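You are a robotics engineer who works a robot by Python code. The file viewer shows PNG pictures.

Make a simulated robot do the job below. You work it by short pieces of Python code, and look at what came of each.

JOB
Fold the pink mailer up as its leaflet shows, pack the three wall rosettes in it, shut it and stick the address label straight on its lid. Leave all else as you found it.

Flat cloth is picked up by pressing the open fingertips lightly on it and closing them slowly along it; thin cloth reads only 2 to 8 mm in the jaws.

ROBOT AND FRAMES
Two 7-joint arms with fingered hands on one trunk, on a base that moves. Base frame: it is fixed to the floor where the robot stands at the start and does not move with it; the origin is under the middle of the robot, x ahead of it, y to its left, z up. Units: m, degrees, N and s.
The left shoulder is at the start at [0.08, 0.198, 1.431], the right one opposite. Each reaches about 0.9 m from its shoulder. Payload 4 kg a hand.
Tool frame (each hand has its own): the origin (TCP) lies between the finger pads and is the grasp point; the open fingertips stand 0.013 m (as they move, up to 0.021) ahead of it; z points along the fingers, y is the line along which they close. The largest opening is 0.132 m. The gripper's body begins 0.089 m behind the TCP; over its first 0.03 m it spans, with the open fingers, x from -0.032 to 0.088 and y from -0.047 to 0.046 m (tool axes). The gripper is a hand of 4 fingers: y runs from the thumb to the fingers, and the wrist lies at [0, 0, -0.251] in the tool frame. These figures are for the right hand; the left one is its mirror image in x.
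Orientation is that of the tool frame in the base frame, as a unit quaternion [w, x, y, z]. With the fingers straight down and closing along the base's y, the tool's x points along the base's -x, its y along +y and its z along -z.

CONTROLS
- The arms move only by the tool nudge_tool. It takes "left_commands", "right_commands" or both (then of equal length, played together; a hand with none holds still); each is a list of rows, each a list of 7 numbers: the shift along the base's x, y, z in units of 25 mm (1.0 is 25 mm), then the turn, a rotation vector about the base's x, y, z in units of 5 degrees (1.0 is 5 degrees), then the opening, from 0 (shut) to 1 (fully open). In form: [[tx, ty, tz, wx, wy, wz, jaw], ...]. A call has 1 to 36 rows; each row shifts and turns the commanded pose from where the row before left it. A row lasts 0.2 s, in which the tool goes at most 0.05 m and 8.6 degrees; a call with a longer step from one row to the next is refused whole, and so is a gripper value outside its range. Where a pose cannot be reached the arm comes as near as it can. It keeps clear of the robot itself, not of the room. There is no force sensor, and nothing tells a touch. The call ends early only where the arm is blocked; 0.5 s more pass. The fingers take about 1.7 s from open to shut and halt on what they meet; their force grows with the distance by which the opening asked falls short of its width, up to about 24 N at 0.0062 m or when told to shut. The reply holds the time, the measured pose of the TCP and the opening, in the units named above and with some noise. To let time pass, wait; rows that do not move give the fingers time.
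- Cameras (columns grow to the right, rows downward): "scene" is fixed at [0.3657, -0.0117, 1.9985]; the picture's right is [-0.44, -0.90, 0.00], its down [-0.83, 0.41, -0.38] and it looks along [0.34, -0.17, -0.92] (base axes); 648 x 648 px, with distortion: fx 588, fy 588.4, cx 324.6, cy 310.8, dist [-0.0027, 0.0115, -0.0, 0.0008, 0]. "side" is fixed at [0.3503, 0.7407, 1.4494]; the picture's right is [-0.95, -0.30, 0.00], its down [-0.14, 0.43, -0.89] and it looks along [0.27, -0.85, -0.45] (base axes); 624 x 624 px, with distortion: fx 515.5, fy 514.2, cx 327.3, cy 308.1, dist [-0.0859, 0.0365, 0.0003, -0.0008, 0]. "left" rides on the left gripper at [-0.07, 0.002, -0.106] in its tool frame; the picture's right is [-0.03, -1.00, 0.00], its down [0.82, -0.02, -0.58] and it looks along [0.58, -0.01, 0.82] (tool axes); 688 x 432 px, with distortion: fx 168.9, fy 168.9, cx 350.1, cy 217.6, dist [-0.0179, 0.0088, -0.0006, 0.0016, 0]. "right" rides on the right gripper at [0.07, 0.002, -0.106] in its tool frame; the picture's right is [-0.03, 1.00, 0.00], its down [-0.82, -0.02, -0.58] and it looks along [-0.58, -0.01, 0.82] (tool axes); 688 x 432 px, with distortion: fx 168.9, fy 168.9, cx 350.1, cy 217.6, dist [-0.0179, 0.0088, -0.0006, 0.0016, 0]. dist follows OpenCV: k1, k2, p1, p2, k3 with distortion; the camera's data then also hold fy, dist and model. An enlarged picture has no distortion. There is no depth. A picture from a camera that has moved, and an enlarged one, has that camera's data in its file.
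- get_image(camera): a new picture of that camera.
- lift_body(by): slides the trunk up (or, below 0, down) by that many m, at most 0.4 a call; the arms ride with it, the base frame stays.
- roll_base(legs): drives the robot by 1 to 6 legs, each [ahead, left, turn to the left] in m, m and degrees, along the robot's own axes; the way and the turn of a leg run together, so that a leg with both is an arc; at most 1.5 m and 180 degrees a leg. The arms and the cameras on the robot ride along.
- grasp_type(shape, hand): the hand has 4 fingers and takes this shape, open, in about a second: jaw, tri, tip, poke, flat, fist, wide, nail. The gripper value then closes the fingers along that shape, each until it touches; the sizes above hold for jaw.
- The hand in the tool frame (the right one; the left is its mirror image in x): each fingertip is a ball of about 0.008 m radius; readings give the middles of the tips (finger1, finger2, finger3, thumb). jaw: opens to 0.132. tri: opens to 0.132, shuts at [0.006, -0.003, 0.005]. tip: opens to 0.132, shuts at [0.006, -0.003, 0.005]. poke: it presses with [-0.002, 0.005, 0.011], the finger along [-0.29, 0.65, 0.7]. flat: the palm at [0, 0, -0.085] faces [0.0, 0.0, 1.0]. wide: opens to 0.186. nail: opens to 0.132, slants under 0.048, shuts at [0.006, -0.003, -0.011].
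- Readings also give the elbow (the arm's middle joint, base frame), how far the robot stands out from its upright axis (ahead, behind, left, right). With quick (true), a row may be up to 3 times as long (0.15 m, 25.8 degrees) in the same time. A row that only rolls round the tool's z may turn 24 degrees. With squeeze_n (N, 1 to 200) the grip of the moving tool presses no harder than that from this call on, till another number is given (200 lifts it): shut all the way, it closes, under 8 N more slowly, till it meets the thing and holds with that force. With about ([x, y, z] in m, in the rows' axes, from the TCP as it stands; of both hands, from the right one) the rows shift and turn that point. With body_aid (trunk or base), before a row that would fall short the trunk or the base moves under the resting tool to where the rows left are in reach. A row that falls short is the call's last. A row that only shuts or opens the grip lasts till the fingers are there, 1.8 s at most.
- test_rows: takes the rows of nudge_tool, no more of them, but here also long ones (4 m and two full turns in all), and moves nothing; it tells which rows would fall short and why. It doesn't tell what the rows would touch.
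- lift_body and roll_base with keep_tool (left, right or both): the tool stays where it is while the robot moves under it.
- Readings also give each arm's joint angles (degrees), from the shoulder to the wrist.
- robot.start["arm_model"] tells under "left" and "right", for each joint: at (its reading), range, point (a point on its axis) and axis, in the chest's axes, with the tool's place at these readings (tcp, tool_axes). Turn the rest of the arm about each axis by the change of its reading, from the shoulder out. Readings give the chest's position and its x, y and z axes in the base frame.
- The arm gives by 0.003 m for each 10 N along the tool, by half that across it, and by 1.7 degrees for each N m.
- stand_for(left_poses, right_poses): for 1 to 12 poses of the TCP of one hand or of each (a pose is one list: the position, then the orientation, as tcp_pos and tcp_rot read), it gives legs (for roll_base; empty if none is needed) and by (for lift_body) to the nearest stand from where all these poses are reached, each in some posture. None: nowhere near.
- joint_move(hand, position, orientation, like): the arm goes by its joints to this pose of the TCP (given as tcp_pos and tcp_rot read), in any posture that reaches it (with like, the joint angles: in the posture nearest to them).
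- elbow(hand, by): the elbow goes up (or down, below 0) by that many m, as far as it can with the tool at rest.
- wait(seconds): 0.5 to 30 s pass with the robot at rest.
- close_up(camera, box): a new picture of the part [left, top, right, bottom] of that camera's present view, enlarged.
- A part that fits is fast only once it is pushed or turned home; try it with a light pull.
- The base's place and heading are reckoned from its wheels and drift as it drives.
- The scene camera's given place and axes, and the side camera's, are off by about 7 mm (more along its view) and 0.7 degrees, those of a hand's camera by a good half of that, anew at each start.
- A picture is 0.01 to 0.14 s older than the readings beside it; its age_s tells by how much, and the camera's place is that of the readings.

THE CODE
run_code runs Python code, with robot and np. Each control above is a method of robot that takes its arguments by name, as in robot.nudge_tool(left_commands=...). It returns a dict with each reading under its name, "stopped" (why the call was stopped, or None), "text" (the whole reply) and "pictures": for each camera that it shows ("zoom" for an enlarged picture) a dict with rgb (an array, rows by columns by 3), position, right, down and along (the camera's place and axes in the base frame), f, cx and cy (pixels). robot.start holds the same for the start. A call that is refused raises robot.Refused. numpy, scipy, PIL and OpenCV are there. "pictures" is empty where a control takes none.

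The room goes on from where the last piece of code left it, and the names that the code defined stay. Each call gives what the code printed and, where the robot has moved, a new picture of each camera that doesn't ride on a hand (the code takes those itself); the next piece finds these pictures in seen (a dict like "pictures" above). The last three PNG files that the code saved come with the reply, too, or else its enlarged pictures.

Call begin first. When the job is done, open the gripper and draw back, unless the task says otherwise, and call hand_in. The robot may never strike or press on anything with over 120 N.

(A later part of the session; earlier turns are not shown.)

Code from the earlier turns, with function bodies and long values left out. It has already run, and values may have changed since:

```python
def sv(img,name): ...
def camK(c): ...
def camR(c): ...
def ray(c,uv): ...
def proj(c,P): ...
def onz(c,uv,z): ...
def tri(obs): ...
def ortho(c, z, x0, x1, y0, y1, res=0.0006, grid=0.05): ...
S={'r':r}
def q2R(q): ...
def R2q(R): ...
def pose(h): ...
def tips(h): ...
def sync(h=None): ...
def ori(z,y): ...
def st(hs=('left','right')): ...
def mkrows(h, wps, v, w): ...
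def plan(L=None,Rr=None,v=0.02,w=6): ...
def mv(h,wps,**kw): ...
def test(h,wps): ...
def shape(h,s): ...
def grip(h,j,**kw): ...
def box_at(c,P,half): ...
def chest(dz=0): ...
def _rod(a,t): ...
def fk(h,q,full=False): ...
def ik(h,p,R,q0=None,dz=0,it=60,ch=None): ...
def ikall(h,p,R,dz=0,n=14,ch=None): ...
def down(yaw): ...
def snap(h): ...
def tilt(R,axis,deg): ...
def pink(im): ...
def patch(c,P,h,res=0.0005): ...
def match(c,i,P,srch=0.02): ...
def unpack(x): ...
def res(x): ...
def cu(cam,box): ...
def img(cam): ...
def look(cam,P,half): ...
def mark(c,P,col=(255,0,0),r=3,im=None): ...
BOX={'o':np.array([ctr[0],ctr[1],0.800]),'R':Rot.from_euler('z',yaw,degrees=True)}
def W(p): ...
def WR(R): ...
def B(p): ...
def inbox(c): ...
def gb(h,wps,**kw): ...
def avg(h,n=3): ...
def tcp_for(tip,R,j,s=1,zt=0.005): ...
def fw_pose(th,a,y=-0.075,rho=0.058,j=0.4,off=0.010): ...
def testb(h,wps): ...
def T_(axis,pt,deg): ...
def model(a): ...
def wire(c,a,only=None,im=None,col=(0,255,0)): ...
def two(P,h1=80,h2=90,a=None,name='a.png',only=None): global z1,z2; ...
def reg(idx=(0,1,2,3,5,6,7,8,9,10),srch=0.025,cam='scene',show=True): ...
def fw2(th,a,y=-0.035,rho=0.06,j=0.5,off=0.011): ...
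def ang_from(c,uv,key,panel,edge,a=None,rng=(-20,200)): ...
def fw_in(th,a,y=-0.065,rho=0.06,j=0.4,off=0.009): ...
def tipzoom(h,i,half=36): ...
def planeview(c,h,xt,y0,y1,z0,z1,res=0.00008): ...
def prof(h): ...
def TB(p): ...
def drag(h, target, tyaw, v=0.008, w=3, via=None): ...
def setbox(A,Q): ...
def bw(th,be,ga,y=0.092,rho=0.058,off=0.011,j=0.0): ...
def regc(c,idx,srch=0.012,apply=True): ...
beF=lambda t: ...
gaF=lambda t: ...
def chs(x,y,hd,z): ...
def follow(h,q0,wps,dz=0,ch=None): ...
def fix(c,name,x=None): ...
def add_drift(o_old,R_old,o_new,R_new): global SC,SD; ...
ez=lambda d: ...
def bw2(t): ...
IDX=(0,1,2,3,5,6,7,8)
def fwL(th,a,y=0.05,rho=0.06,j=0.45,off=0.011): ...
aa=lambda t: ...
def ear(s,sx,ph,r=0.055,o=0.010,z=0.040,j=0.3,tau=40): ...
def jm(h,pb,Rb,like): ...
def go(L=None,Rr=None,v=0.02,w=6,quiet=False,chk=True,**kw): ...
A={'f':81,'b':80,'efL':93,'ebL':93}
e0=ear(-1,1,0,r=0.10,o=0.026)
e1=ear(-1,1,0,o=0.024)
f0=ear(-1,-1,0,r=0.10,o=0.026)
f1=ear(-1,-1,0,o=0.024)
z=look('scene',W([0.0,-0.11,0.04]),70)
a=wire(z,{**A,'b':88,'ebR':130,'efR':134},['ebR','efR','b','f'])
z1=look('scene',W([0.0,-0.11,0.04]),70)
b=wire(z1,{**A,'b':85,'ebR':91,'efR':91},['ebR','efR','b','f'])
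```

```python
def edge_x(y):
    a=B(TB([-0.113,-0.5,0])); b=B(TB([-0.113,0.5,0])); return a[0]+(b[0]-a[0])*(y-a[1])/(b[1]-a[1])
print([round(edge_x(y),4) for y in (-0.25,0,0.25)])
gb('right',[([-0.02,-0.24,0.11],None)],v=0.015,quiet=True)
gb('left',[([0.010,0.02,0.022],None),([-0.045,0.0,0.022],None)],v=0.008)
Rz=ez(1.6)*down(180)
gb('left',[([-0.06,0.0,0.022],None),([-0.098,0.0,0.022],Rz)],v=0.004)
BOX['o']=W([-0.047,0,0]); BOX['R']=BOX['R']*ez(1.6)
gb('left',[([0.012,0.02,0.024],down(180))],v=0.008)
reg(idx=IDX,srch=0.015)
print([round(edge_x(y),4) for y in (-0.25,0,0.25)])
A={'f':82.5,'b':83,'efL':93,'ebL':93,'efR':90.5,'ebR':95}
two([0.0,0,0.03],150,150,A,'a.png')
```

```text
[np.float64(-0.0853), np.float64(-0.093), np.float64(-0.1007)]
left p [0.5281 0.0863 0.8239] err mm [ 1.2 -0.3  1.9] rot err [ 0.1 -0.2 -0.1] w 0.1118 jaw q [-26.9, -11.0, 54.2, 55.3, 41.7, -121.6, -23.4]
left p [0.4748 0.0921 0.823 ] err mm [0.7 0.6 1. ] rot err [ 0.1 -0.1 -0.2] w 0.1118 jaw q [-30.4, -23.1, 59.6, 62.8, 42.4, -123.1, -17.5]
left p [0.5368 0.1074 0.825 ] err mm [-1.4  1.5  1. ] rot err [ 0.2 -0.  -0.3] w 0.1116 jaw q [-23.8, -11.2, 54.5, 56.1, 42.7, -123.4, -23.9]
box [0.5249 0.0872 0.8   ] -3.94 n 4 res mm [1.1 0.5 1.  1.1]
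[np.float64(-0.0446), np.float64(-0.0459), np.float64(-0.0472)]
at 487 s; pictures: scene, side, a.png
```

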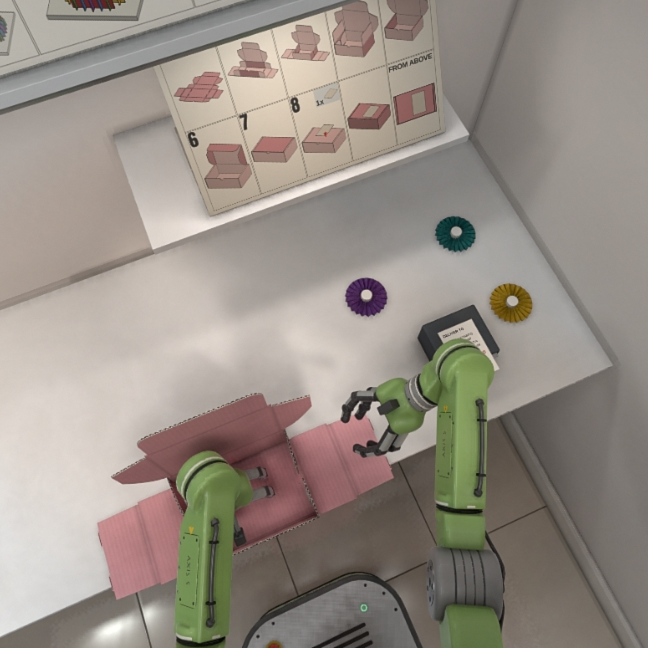

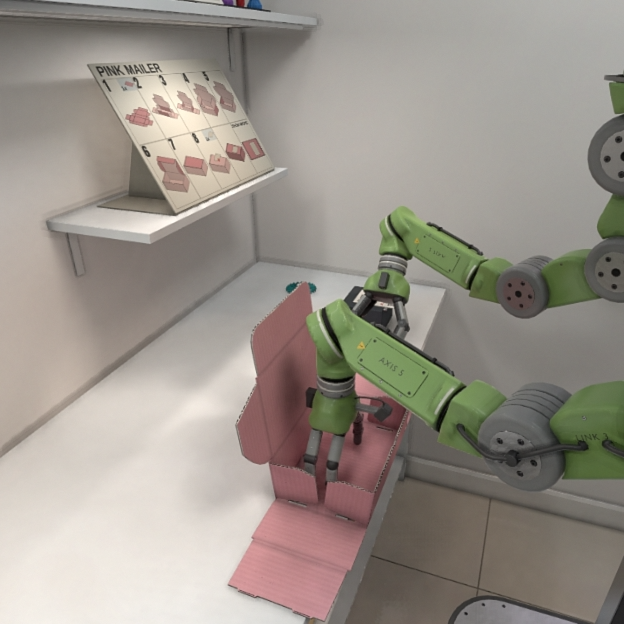

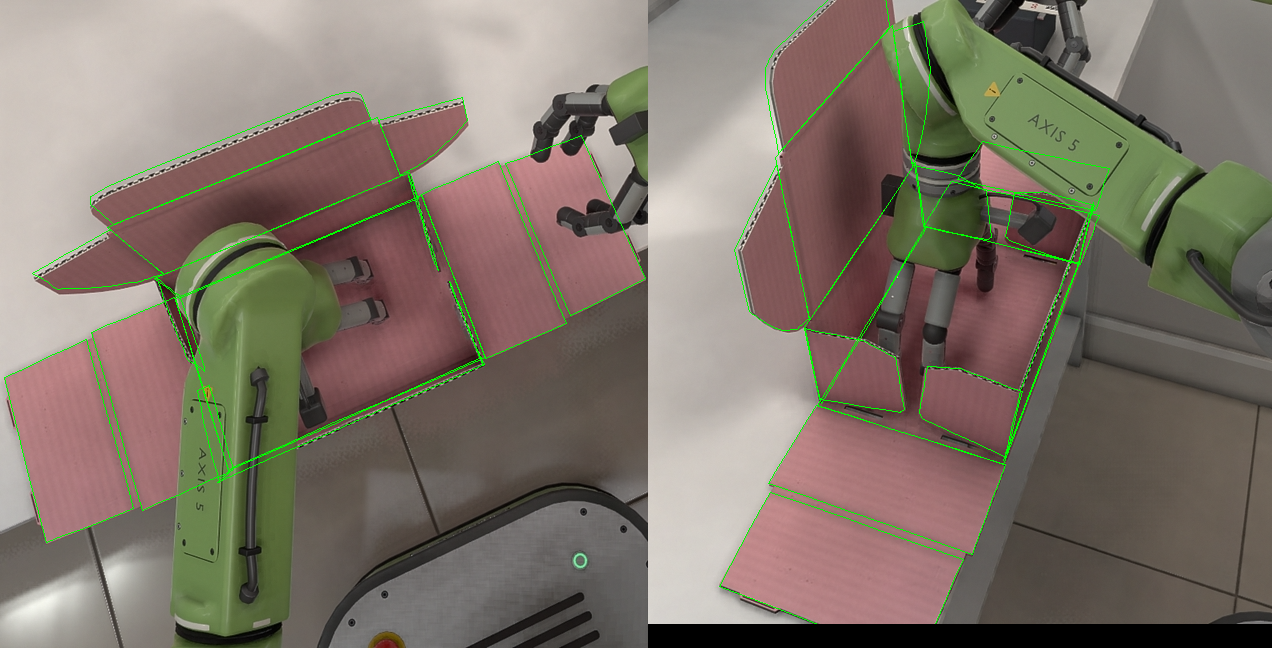

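```python
gb('left',[([0.010,0.042,0.024],None,0.6)],v=0.008,quiet=True); gb('left',[([0.010,0.042,0.009],None,0.6)],v=0.004); print(B(tips('left')))
def lift0(s,th,x=-0.062,rho=0.115,a=62,off=0.012,j=1.0,az=0):
    t=np.radians(th); d=np.array([0,s*np.cos(t),np.sin(t)]); n=np.array([0,s*np.sin(t),-np.cos(t)])
    R=tilt(tilt(tilt(down(90),'y',-a),'z',-s*az),'x',s*min(30,th*0.5))
    tip=np.array([x,s*0.1185,0.002])+rho*d+off*n
    return (tip-R.apply([s*0.018,0.074,0.005]),R,j)
def side_or(s,tau): return tilt(down(180 if s>0 else 0),'x',-s*tau)
for dz in [0,-0.06]:
    seq=[lift0(-1,0,x=-0.10,off=0.02),lift0(-1,0),lift0(-1,30),lift0(-1,60)]
    print(dz,follow('right',[10,-30,30,110,30,-80,-100],seq,dz))
    print(ikall('right',W(seq[0][0]),WR(seq[0][1]),dz,n=30))
    seq=[([0,-0.30,0.04],side_or(-1,75)),([0,-0.2,0.09],side_or(-1,75)),([0,-0.11,0.14],side_or(-1,65)),([0,-0.09,0.09],side_or(-1,25)),([0,-0.115,0.04],side_or(-1,0))]
    print(follow('right',[30,10,30,60,90,-130,-50],seq,dz))
```

```text
left p [0.5379 0.1291 0.8163] err mm [0.2 0.7 7.3] rot err [-0.2 -0.3 -0.2] w 0.0776 jaw q [-20.7, -12.4, 52.8, 59.1, 42.8, -122.8, -27.3]
[[-0.0071 -0.0039  0.0115]
 [ 0.0276 -0.0039  0.0111]
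 [ 0.028   0.0901  0.0121]
 [-0.0078  0.0908  0.0112]]
0 [([4, -46, 2, 123, -1, -20, -170], 26.1), ([4, -33, -12, 130, 3, -28, -170], 24.7), ([-8, -36, -9, 140, -14, -42, -158], 0.0), ([-40, -30, -5, 141, -32, -80, -131], 0.1)]
[array([ 28., -59.,  27., 109.,  64., -34., 124.]), array([  28.,  -44.,    1.,  124., -139.,   37.,  -69.])]
[([42, 50, -12, 19, 113, -149, -76], 1.3), ([32, 65, -24, 4, 108, -137, -90], 46.2), ([18, 70, -24, 4, 107, -131, -85], 110.7), ([0, 80, -24, 4, 61, -106, -70], 151.6), ([-14, 78, -24, 4, 29, -97, -46], 136.3)]
-0.06 [([4, -41, -12, 143, 5, -33, -170], 25.8), ([5, -33, -12, 142, 10, -41, -170], 23.3), ([-8, -41, 3, 145, -6, -54, -161], 0.0), ([-40, -34, 9, 143, -25, -89, -138], 0.0)]
[array([ 28., -62.,  27., 121.,  55., -42., 139.]), array([  28.,  -49.,    5.,  133., -150.,   45.,  -60.])]
[([42, 23, 39, 4, 128, -162, -56], 8.6), ([33, -6, 74, 8, 132, -156, -47], 0.0), ([19, -29, 93, 28, 117, -138, -44], 0.1), ([-2, -34, 93, 48, 74, -131, -33], 0.2), ([-14, -29, 85, 48, 48, -131, -28], 0.1)]
at 489 s; pictures: scene, side
```

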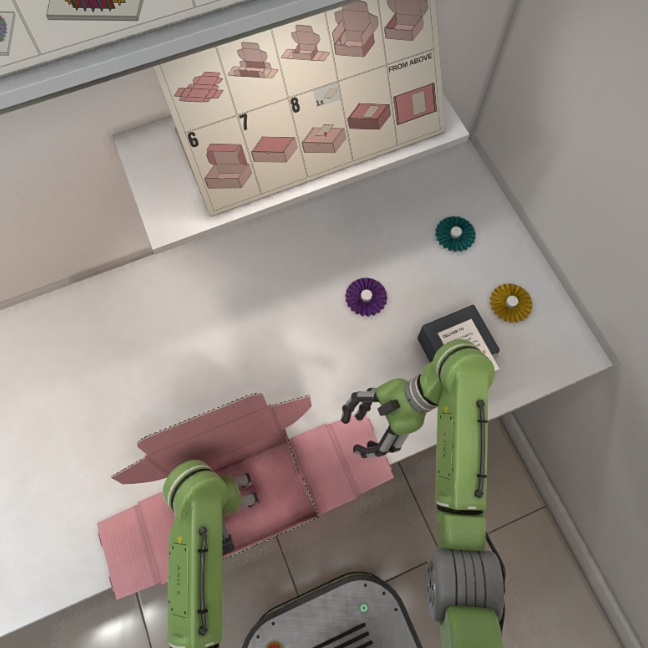

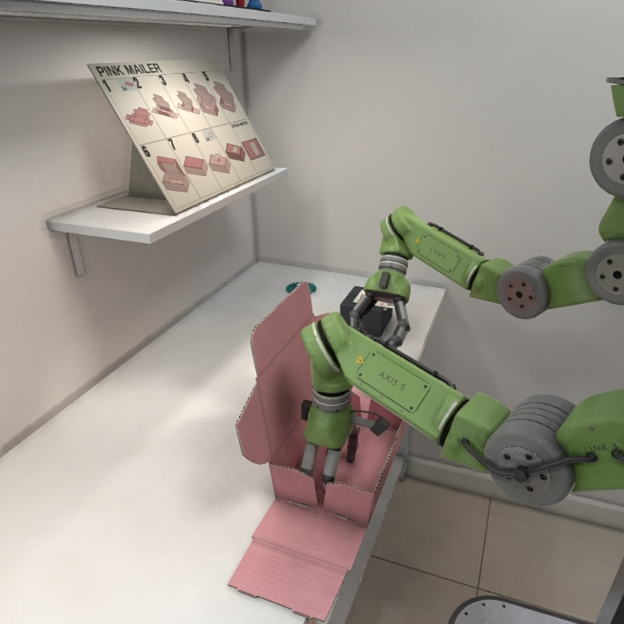

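```python
def wingcage(s,x,y=0.160,z=0.165,j=0.4,tau=50):
    R=tilt(down(90),'x',-s*tau); return (np.array([x,s*y,z])-R.apply([s*0.018,-(0.066*j+0.0065),0.005]),R,j)
w0=wingcage(-1,0.118,y=0.205); w1=wingcage(-1,0.118)
gb('right',[(w0[0]+[-0.01,-0.01,0],w0[1],0.4),w0,w1],v=0.012)
c1=img('right')
gb('right',[wingcage(-1,0.082)],v=0.004)
two([0.03,0,0.1],150,170,{**A,'b':90},'a.png',only=['b','l','t','wL','wR','ebL','ebR'])
gb('right',[wingcage(-1,0.10),wingcage(-1,0.10,y=0.215)],v=0.008)
two([0.03,0,0.1],150,170,{**A,'b':89},'b.png',only=['b','l','t','wL','wR','ebL','ebR'])
```

```text
right p [ 0.5972 -0.0938  0.9546] err mm [-0.5 -0.1  0.2] rot err [ 0.  -0.1 -0.2] w 0.0522 jaw q [19.7, 4.8, 51.0, 45.7, 109.7, -145.9, -124.9]
right p [ 0.5616 -0.0913  0.9558] err mm [-0.2 -0.1  1.4] rot err [ 0.  -0.2 -0.3] w 0.0523 jaw q [21.2, -5.5, 58.7, 49.5, 113.7, -150.3, -121.2]
right p [ 0.5764 -0.1454  0.9543] err mm [ 0.4  1.9 -0.1] rot err [ 0.  -0.2 -0.3] w 0.0523 jaw q [26.3, 4.7, 55.0, 39.6, 116.1, -155.0, -123.6]
at 498 s; pictures: scene, side, a.png, b.png
```

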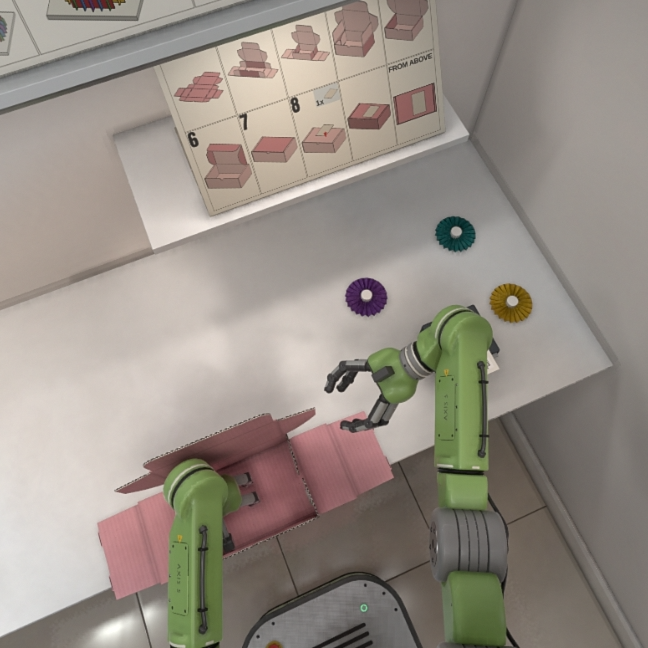

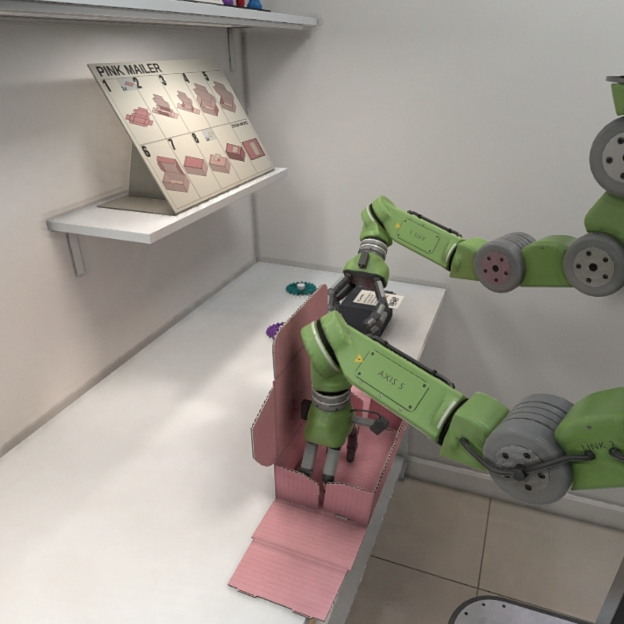

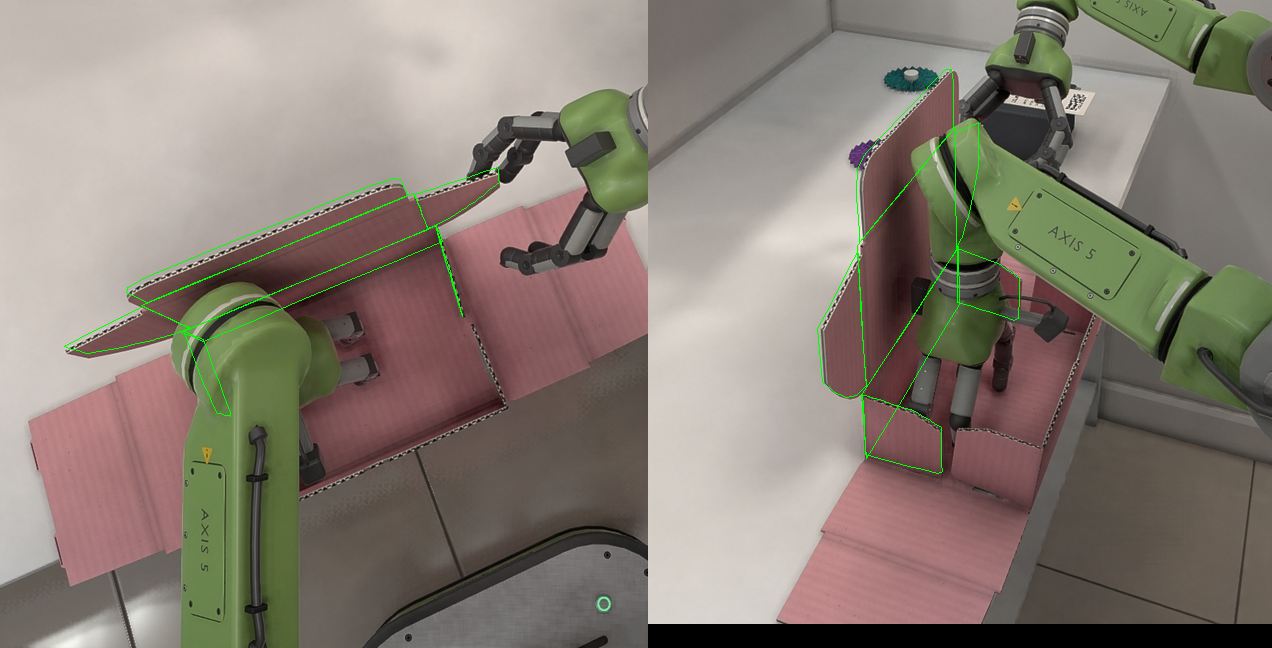

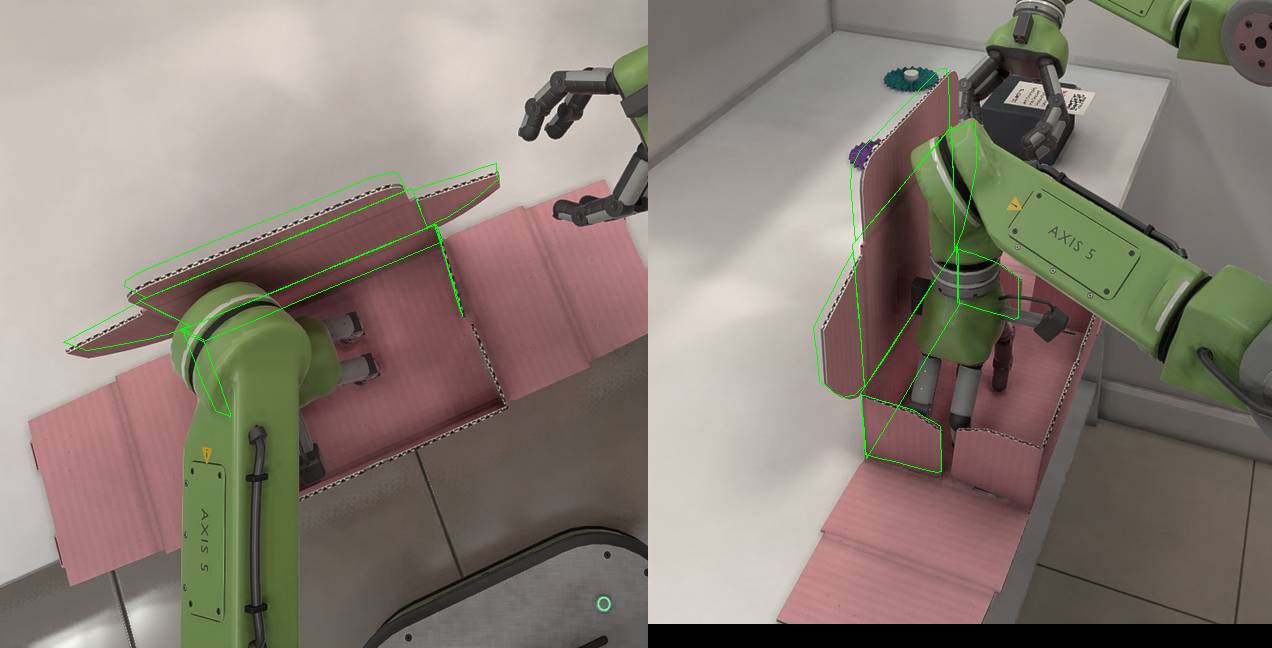

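```python
gb('right',[wingcage(-1,0.11,y=0.2),wingcage(-1,0.11)],v=0.008,quiet=True)
gb('right',[wingcage(-1,0.134)],v=0.003); print(B(tips('right')))
gb('right',[wingcage(-1,0.11),wingcage(-1,0.11,y=0.215)],v=0.008,quiet=True)
two([0.03,0,0.1],150,170,{**A,'b':89},'b.png',only=['b','l','t','wL','wR','ebL','ebR'])
def lift0(s,th,x=-0.062,rho=0.115,a=58,off=0.012,j=1.0,az=0):
    t=np.radians(th); d=np.array([0,s*np.cos(t),np.sin(t)]); n=np.array([0,s*np.sin(t),-np.cos(t)])
    R=tilt(tilt(tilt(down(90*np.sign(s)*CAMOUT[s]),'y',-a),'z',-s*az),'x',s*min(30,th*0.5))
    tip=np.array([x,s*0.1185,0.002])+rho*d+off*n
    loc=R.inv().apply([0,-s,0]); ly=R.inv().apply([-1,0,-1])
    return (tip-R.apply([0.018*np.sign(loc[0]),0.074*np.sign(ly[1]),0.005]),R,j)
CAMOUT={-1:1,1:1}   # right: yaw -90
Rf=lift0(-1,0)[1]
def fpush(x,y=-0.085,z=0.055): return (np.array([x,y,z])-Rf.apply([0,-0.074,0.005]),Rf,1.0)
path=[([-0.02,-0.26,0.15],side_or(-1,30),0.6),([-0.06,-0.22,0.15],tilt(down(-70),'y',-20),1.0),fpush(-0.115,-0.12,0.08),fpush(-0.105),fpush(-0.087),fpush(-0.105),
      fpush(-0.105,-0.2,0.055),lift0(-1,0,x=-0.098,off=0.02),lift0(-1,0,off=0.02),lift0(-1,30),lift0(-1,60)]
print(testb('right',path)); print(follow('right',S['r']['right_joint angles'],path))
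```

```text
right p [ 0.6151 -0.0928  0.955 ] err mm [1.4 2.  0.6] rot err [ 0.  -0.  -0.3] w 0.0524 jaw q [18.9, 9.4, 47.7, 43.4, 107.5, -143.3, -127.1]
[[ 0.0684 -0.1812  0.1375]
 [ 0.0682 -0.1583  0.166 ]
 [ 0.1359 -0.1581  0.165 ]
 [ 0.1364 -0.1811  0.1384]]
right hand would fall short: row 2, 8, 9 (row 2: the arm would meet the robot's body; short by 0.032 m and 40.0 degrees; another posture of the arm reaches the last pose; with body_aid the robot looks for a place from which the rows are in reach)
[([27, -29, 93, 39, 92, -152, -44], 0.1), ([3, -64, 80, 98, 39, -114, 16], 0.0), ([-49, -60, 32, 125, -27, -73, 79], 0.0), ([-55, -52, 33, 117, -28, -78, 85], 0.1), ([-50, -50, 33, 115, -27, -74, 79], 0.0), ([-55, -52, 33, 117, -28, -78, 85], 0.1), ([-6, -64, 29, 125, -1, -37, 22], 0.1), ([24, -53, 21, 114, 50, -37, -39], 0.1), ([18, -49, 24, 109, 39, -36, -27], 0.1), ([-8, -57, 33, 117, -14, -44, 24], 0.1), ([-39, -51, 37, 117, -31, -80, 51], 0.0)]
at 504 s; pictures: scene, side, b.png
```

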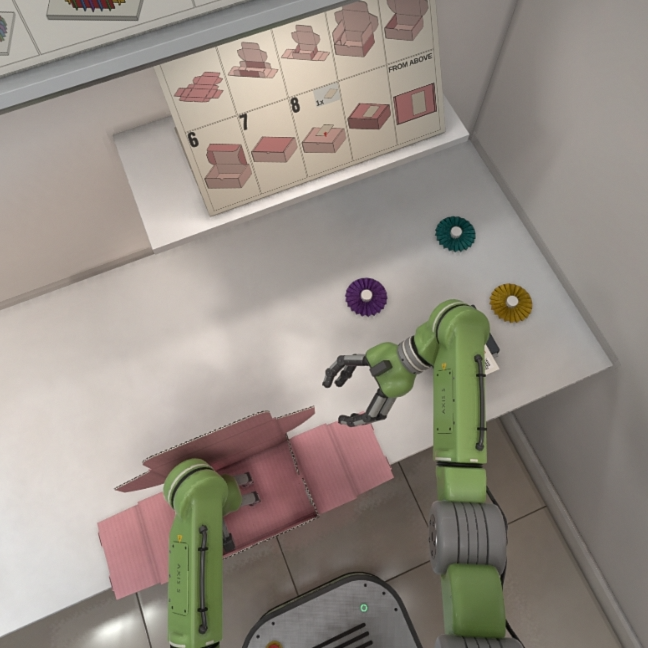

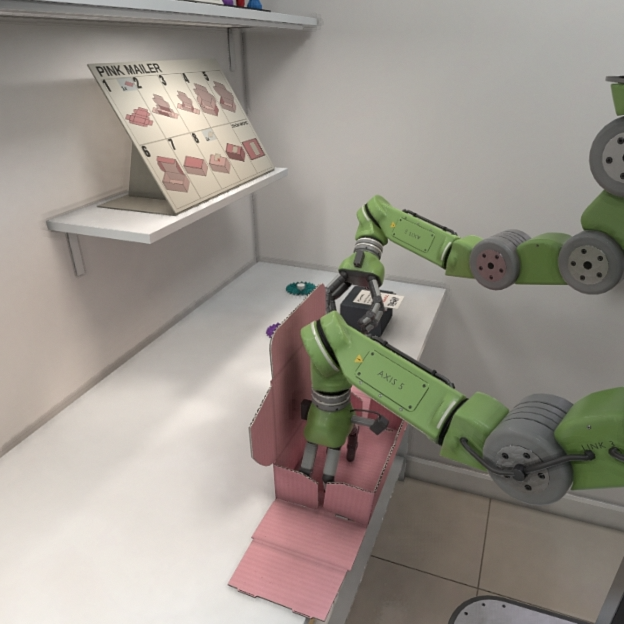

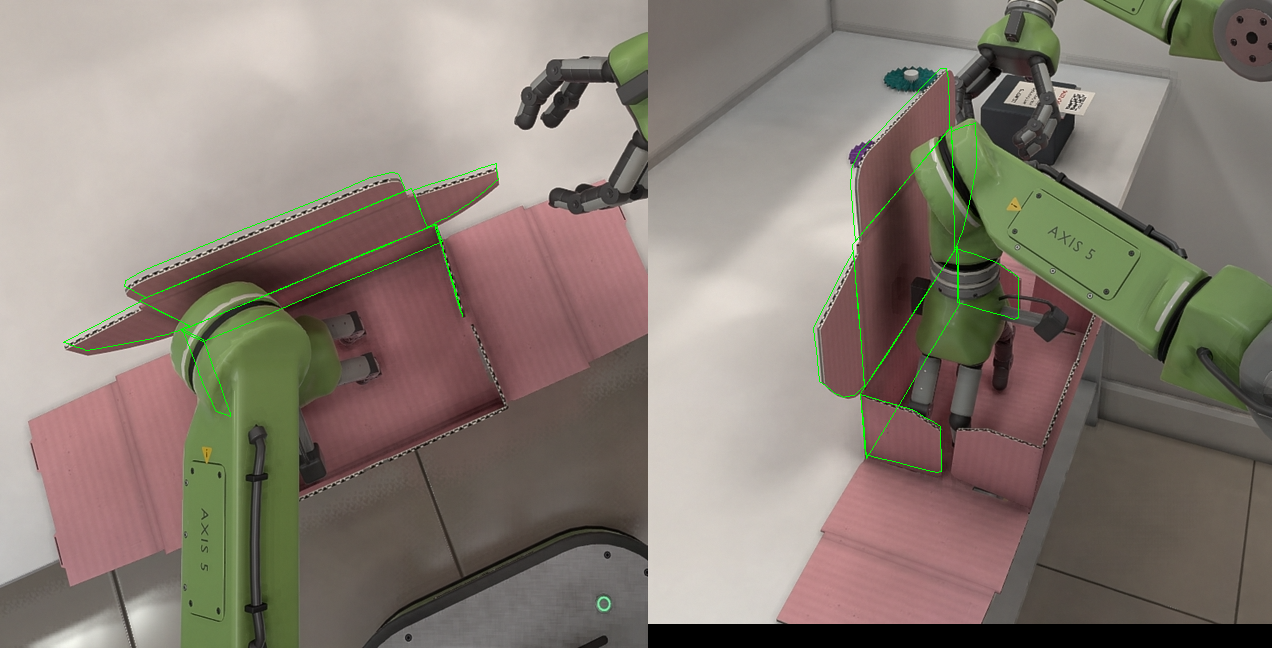

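```python
gb('right',[([0.0,-0.24,0.15],side_or(-1,35),0.6)],v=0.015)
gb('left',[([0.005,0.035,0.03],None,0.6)],v=0.006,quiet=True)
S['r']=robot.roll_base(legs=[[-0.08,0,0]],keep_tool='both'); st(); sync()
S['r']=robot.lift_body(by=-0.025,keep_tool='both'); st(); sync(); print(S['r']['chest position'],S['r']['robot x, y, heading'])
robot.wait(seconds=0.5); regc(img('right'),(2,3,7,8,20,22),apply=False); print(BOX['o'])
gb('left',[([0.010,0.042,0.024],down(180),0.6)],v=0.008,quiet=True); gb('left',[([0.010,0.042,0.009],None,0.6)],v=0.004)
path=[([-0.06,-0.22,0.15],tilt(down(-70),'y',-25),1.0),fpush(-0.115,-0.12,0.08),fpush(-0.105),fpush(-0.087),fpush(-0.105),
      fpush(-0.105,-0.2,0.055),lift0(-1,0,x=-0.098,off=0.02),lift0(-1,0,off=0.02),lift0(-1,30),lift0(-1,60)]
print(testb('right',path)); print(follow('right',S['r']['right_joint angles'],path))
sv(wire(img('right'),{**A,'b':90}),'a.png')
```

```text
right p [ 0.5083 -0.1516  0.9497] err mm [-0.1  0.7 -0.3] rot err [-0.3 -0.2 -0.2] w 0.0788 jaw q [25.6, -23.7, 89.6, 36.1, 96.4, -150.3, -41.9]
left p [0.5314 0.1207 0.8306] err mm [-0.9 -1.   0.6] rot err [ 0.1 -0.   0. ] w 0.0795 jaw q [-18.6, 6.1, 45.4, 46.7, 41.8, -121.5, -29.9]
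right p [ 0.5096 -0.1535  0.9483] err mm [ 1.2 -1.2 -1.7] rot err [-0.3 -0.  -0.2] w 0.0788 jaw q [21.5, 0.8, 72.3, 27.4, 90.9, -143.1, -45.1]
left p [0.5323 0.1221 0.8305] err mm [ 0.9  1.4 -0.1] rot err [-0.1  0.   0.1] w 0.0795 jaw q [-18.6, 6.3, 45.6, 49.9, 45.1, -127.0, -26.6]
right p [ 0.508  -0.1533  0.95  ] err mm [-1.6  0.2  1.7] rot err [-0.1  0.  -0. ] w 0.0788 jaw q [21.5, 0.9, 75.2, 26.6, 94.2, -146.7, -41.0]
[-0.0048, 0.1086, 1.2995] [-0.0082, 0.1082, -3.4]
hand box [0.5249 0.087  0.8   ] -4.17 n 3 [3.4 0.6 0.4]
[0.5249 0.0872 0.8   ]
left p [0.5364 0.1272 0.8171] err mm [-1.3 -1.2  8.1] rot err [-0.2 -0.3  0.2] w 0.0793 jaw q [-17.6, 8.0, 42.3, 50.0, 43.4, -124.1, -29.4]
right hand would fall short: row 7, 8 (row 7: the arm would meet the robot's body; short by 0.054 m and 0.0 degrees; another posture of the arm reaches the last pose; with body_aid the robot looks for a place from which the rows are in reach)
[([2, -54, 91, 78, 36, -109, 13], 0.0), ([-30, -61, 57, 107, -15, -62, 54], 0.0), ([-37, -54, 56, 99, -20, -65, 63], 0.1), ([-34, -51, 56, 97, -19, -64, 60], 0.0), ([-36, -54, 56, 99, -20, -65, 63], 0.0), ([-4, -64, 56, 105, 6, -46, 18], 0.2), ([13, -55, 48, 95, 30, -37, -15], 0.0), ([11, -49, 50, 89, 27, -38, -10], 0.0), ([-5, -56, 58, 96, -7, -49, 18], 0.0), ([-27, -51, 61, 95, -26, -71, 37], 0.2)]
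at 515 s; pictures: scene, side, a.png
```

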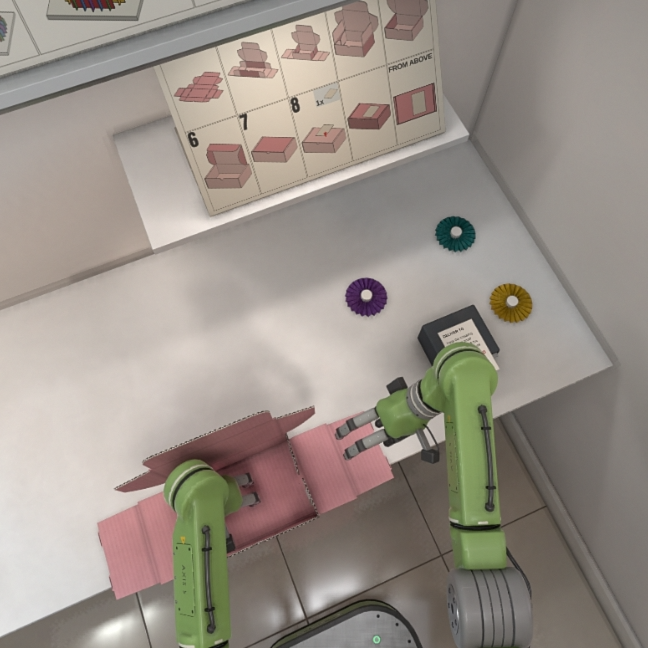

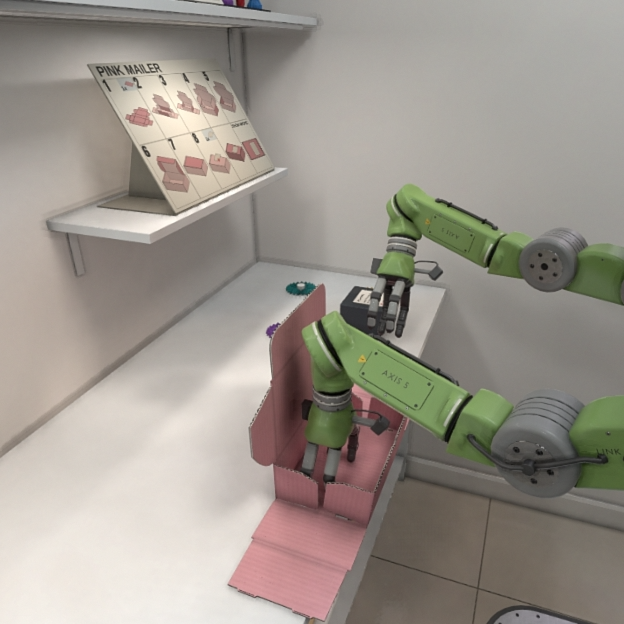

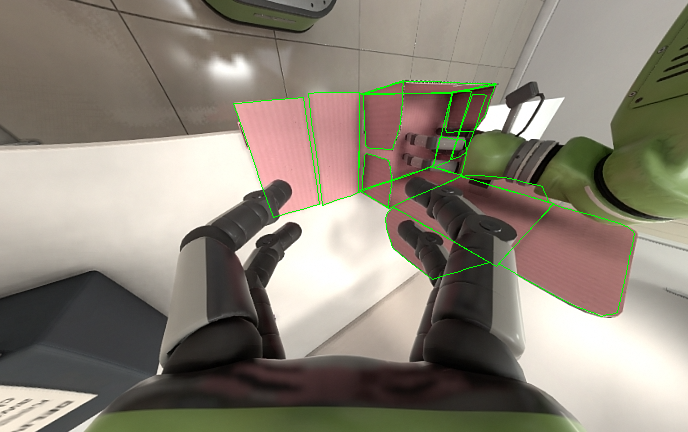

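```python
def lift0(s,th,x=-0.062,rho=0.11,a=56,off=0.012,j=1.0,az=-6):
    t=np.radians(th); d=np.array([0,s*np.cos(t),np.sin(t)]); n=np.array([0,s*np.sin(t),-np.cos(t)])
    R=tilt(tilt(tilt(down(90*np.sign(s)*CAMOUT[s]),'y',-a),'z',-s*az),'x',s*(14+th*0.27))
    tip=np.array([x,s*0.1185,0.002])+rho*d+off*n
    loc=R.inv().apply([0,-s,0]); ly=R.inv().apply([-1,0,-1])
    return (tip-R.apply([0.018*np.sign(loc[0]),0.074*np.sign(ly[1]),0.005]),R,j)
def tipsat(wp,h='right'):
    y=0.066*wp[2]+0.007; return wp[0]+wp[1].apply([[0.018,y,0.005],[-0.018,y,0.005],[-0.018,-y,0.005],[0.018,-y,0.005]])
for th in (0,60): wp=lift0(-1,th,off=0.027 if th==0 else 0.012); print(tipsat(wp), wp[0]-0.251*wp[1].apply([0,0,1]))
path=[([-0.06,-0.19,0.15],tilt(down(-70),'y',-25),1.0),fpush(-0.115,-0.12,0.08),fpush(-0.105),fpush(-0.087),fpush(-0.105),
      lift0(-1,0,x=-0.102,off=-0.03),lift0(-1,0,x=-0.102,off=0.027),lift0(-1,0,off=0.027),lift0(-1,30),lift0(-1,60)]
print(testb('right',path)); print(follow('right',S['r']['right_joint angles'],path))
```

```text
[[ 0.0198 -0.2074  0.0953]
 [ 0.016  -0.2421  0.104 ]
 [-0.0652 -0.2631 -0.0155]
 [-0.0614 -0.2284 -0.0242]] [-0.2338 -0.1791  0.1734]
[[ 0.0198 -0.13    0.2009]
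 [ 0.016  -0.161   0.2189]
 [-0.0652 -0.2145  0.11  ]
 [-0.0614 -0.1835  0.092 ]] [-0.2338 -0.0811  0.268 ]
every row is in reach
[([-4, -54, 91, 77, 33, -108, 19], 0.0), ([-30, -61, 58, 106, -15, -62, 54], 0.0), ([-37, -55, 56, 99, -21, -65, 63], 0.1), ([-34, -52, 57, 96, -19, -64, 60], 0.0), ([-36, -55, 56, 99, -21, -65, 63], 0.0), ([-10, -60, 54, 100, -19, -51, 35], 0.1), ([-10, -55, 48, 94, -26, -43, 40], 0.1), ([-8, -48, 49, 87, -23, -43, 36], 0.1), ([-17, -51, 56, 94, -26, -61, 40], 0.3), ([-31, -47, 59, 92, -30, -79, 47], 0.0)]
at 515 s; pictures: scene, side
```

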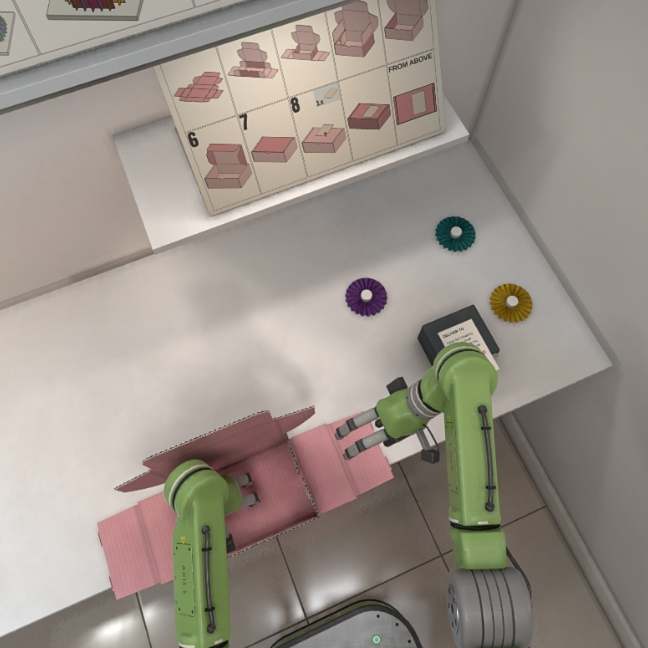

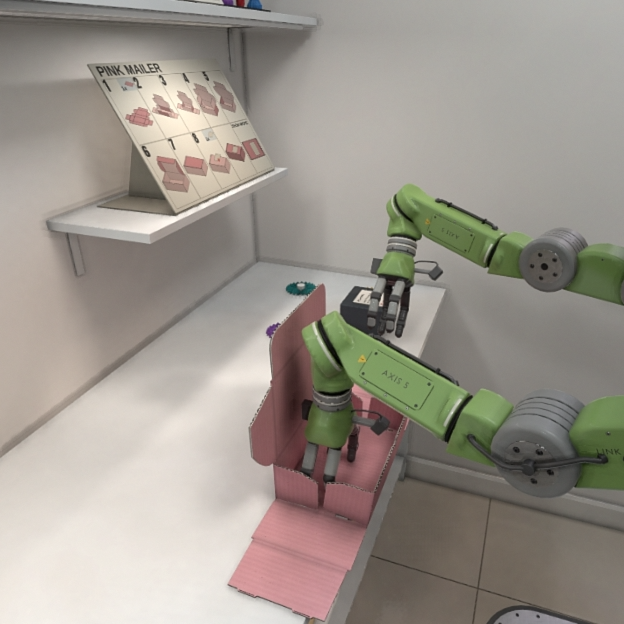

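```python
gb('right',path[:3],v=0.015)
gb('right',[fpush(-0.0875)],v=0.003); print(B(tips('right')))
gb('right',[fpush(-0.105)],v=0.006,quiet=True)
gb('right',path[5:7],v=0.012)
A.update(f=89,b=89.7)
two([-0.03,-0.05,0.04],110,110,A,'a.png'); sv(wire(img('right'),A),'b.png')
```

```text
right p [ 0.4731 -0.1166  0.9482] err mm [  23.9 -123.8   27.8] rot err [-13.6  29.5  42. ] w 0.1197 jaw q [11.7, -38.1, 84.2, 72.8, 62.7, -123.6, -6.7]
STOPPED stopped in row 10 (right hand): the arm was blocked (arm near the robot's body); the commanded pose is now the measured one
Traceback (most recent call last):
  File "code18", line 3, in gb
    return mv(h,[(None if w[0] is None else W(w[0]),None if w[1] is None else WR(w[1]),w[2] if len(w)>2 else None) for w in wps],**kw)
  File "code8", line 59, in mv
    def mv(h,wps,**kw): return go(**{('L' if h=='left' else 'Rr'):wps},**kw)
                               ~~^^^^^^^^^^^^^^^^^^^^^^^^^^^^^^^^^^^^^^^^^^^
  File "code57", line 9, in go
    return _go0(L,Rr,v,w,quiet,**kw)
  File "code12", line 13, in go
    raise RuntimeError('stopped/short: %s'%r.get('stopped'))
RuntimeError: stopped/short: stopped in row 10 (right hand): the arm was blocked (arm near the robot's body); the commanded pose is now the measured one
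at 518 s; pictures: scene, side
```

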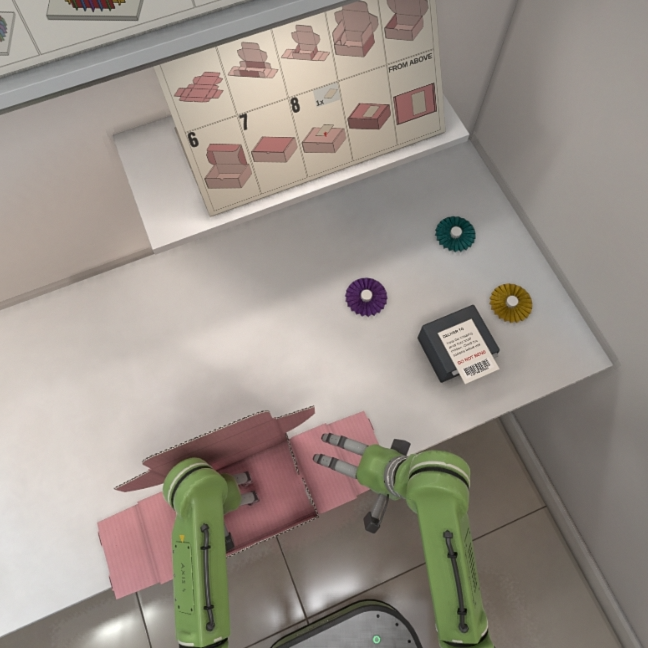

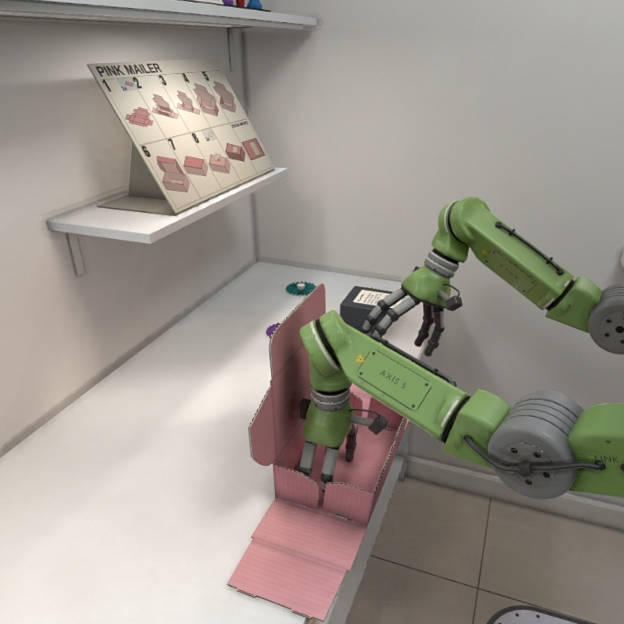

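```python
st(); print(S['r']['chest position'])
gb('right',[([-0.02,-0.20,0.14],tilt(down(-45),'y',-3),0.8)],v=0.012,w=4)
gb('right',[([-0.03,-0.15,0.14],tilt(down(-80),'y',-8),0.8)],v=0.012,w=5)
gb('right',[([-0.06,-0.135,0.145],tilt(down(-90),'y',-30),1.0),fpush(-0.115,-0.11,0.075),fpush(-0.105)],v=0.012,w=4)
gb('right',[fpush(-0.0875)],v=0.003); print(B(tips('right')))
gb('right',[fpush(-0.105)],v=0.006,quiet=True)
A.update(f=89,b=89.7)
two([-0.03,-0.05,0.04],110,110,A,'a.png'); sv(wire(img('right'),A),'b.png')
```

```text
left p [0.5401 0.1292 0.8188] err mm [2.4 0.8 9.8] rot err [-0.1 -0.5 -0.2] w 0.0807 jaw q [-17.6, 6.2, 48.9, 46.0, 44.0, -125.2, -28.9]
right p [ 0.4731 -0.1166  0.9482] err mm [0. 0. 0.] rot err [0. 0. 0.] w 0.1197 jaw q [11.7, -38.1, 84.2, 72.8, 62.7, -123.6, -6.7]
STOPPED stopped in row 10 (right hand): the arm was blocked (arm near the robot's body); the commanded pose is now the measured one
[-0.0043, 0.1086, 1.2813]
right p [ 0.4907 -0.112   0.9405] err mm [-0.5 -1.   0.5] rot err [-0.   0.1  0.3] w 0.1049 jaw q [-0.9, -17.2, 88.9, 42.6, 57.3, -144.5, 13.6]
right p [ 0.4828 -0.0601  0.9388] err mm [-1.9  0.3 -1.2] rot err [-0.1  0.4 -0.1] w 0.1049 jaw q [-8.5, -24.9, 90.6, 49.8, 50.9, -137.8, 50.9]
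right p [0.4489 0.0058 0.9197] err mm [-0.3 -1.4 -0.7] rot err [-0.1  0.5 -0.5] w 0.1314 jaw q [-36.8, -52.3, 53.4, 106.2, -16.1, -72.1, 61.6]
right p [0.4654 0.0043 0.9194] err mm [-1.2 -1.7 -1. ] rot err [-0.1  0.5 -0.3] w 0.1314 jaw q [-34.0, -49.6, 54.0, 103.5, -14.1, -71.0, 58.2]
[[-0.0097 -0.069   0.1787]
 [-0.0085 -0.1034  0.1799]
 [-0.0892 -0.1046  0.0537]
 [-0.0897 -0.0684  0.0546]]
at 529 s; pictures: scene, side, a.png, b.png
```

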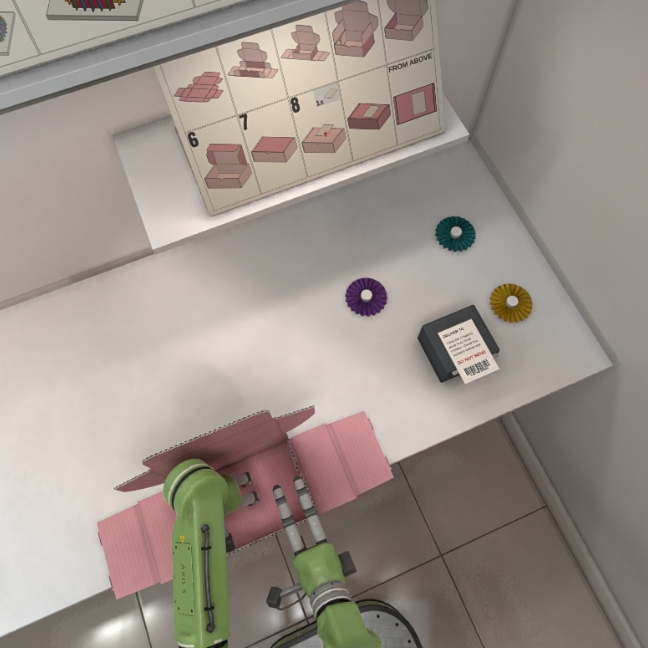

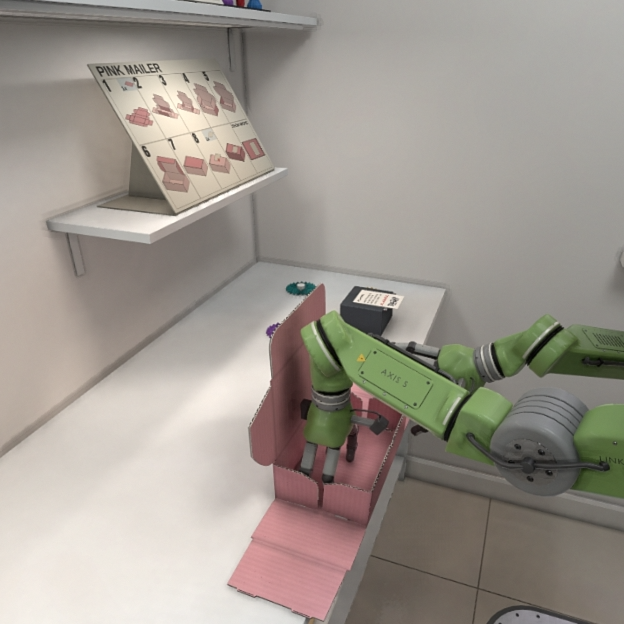

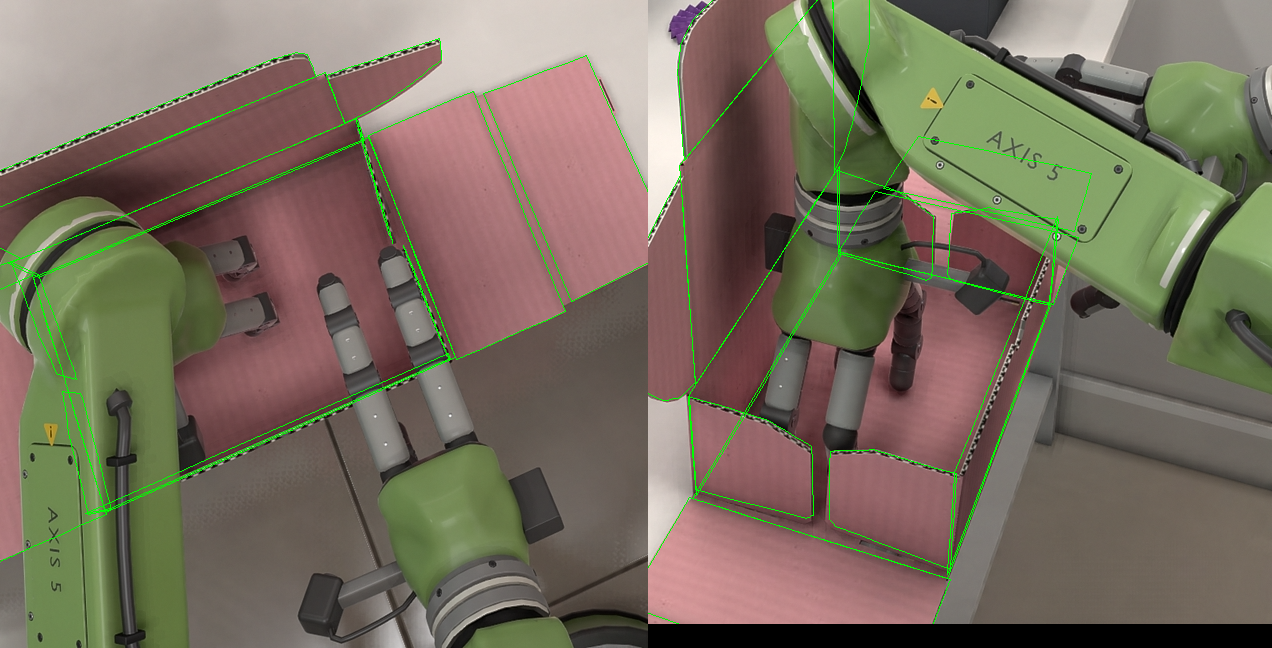

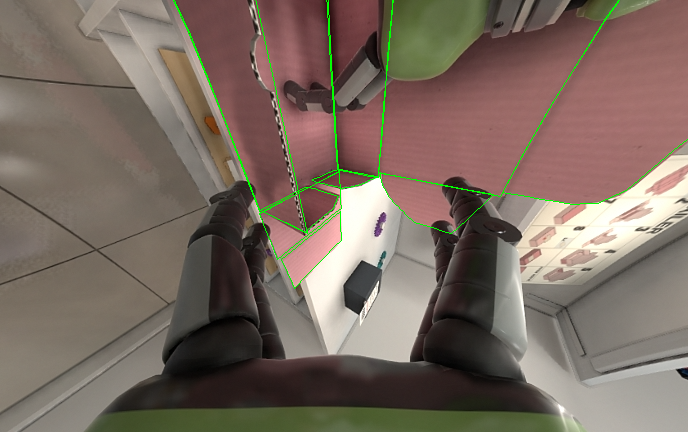

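```python
gb('right',[fpush(-0.095),fpush(-0.0855),fpush(-0.0855),fpush(-0.105)],v=0.003,quiet=True)
gb('right',[lift0(-1,0,x=-0.102,off=-0.03),lift0(-1,0,x=-0.102,off=0.027)],v=0.01,w=4)
gb('right',[lift0(-1,0,off=0.027)],v=0.006); print(B(tips('right')))
c1=img('right')
gb('right',[lift0(-1,t) for t in range(0,66,5)],v=0.006,w=3); st(['left'])
two([0,-0.13,0.05],110,130,{**A,'oR':55,'iR':20},'a.png',only=['oR','iR','base'])
sv(np.vstack([wire(c1,A),wire(img('right'),{**A,'oR':55,'iR':20})]),'b.png')
```

```text
right p [ 0.4405 -0.1432  0.8416] err mm [-1.6 -1.4 -0.9] rot err [ 0.3  0.4 -0.1] w 0.1314 jaw q [-9.4, -52.1, 41.7, 102.2, -20.4, -47.7, 35.8]
right p [ 0.481  -0.1477  0.8413] err mm [-1.  -3.1 -1.2] rot err [ 0.3  0.4 -0.1] w 0.1314 jaw q [-7.4, -45.0, 43.1, 95.0, -17.6, -47.8, 32.2]
[[ 0.0198 -0.2109  0.0944]
 [ 0.0176 -0.244   0.1036]
 [-0.067  -0.2662 -0.018 ]
 [-0.063  -0.2317 -0.0251]]
right p [ 0.4876 -0.0742  0.9624] err mm [ 0.5 -2.7 -0.3] rot err [ 0.  -0.  -0.2] w 0.1314 jaw q [-32.6, -41.7, 53.6, 98.2, -28.2, -85.4, 45.6]
left p [0.5393 0.1276 0.8167] err mm [ 1.6 -0.8  7.7] rot err [-0.4 -0.4 -0.1] w 0.0795 jaw q [-17.5, 4.0, 56.2, 37.8, 41.4, -120.5, -31.7]
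at 545 s; pictures: scene, side, a.png, b.png
```

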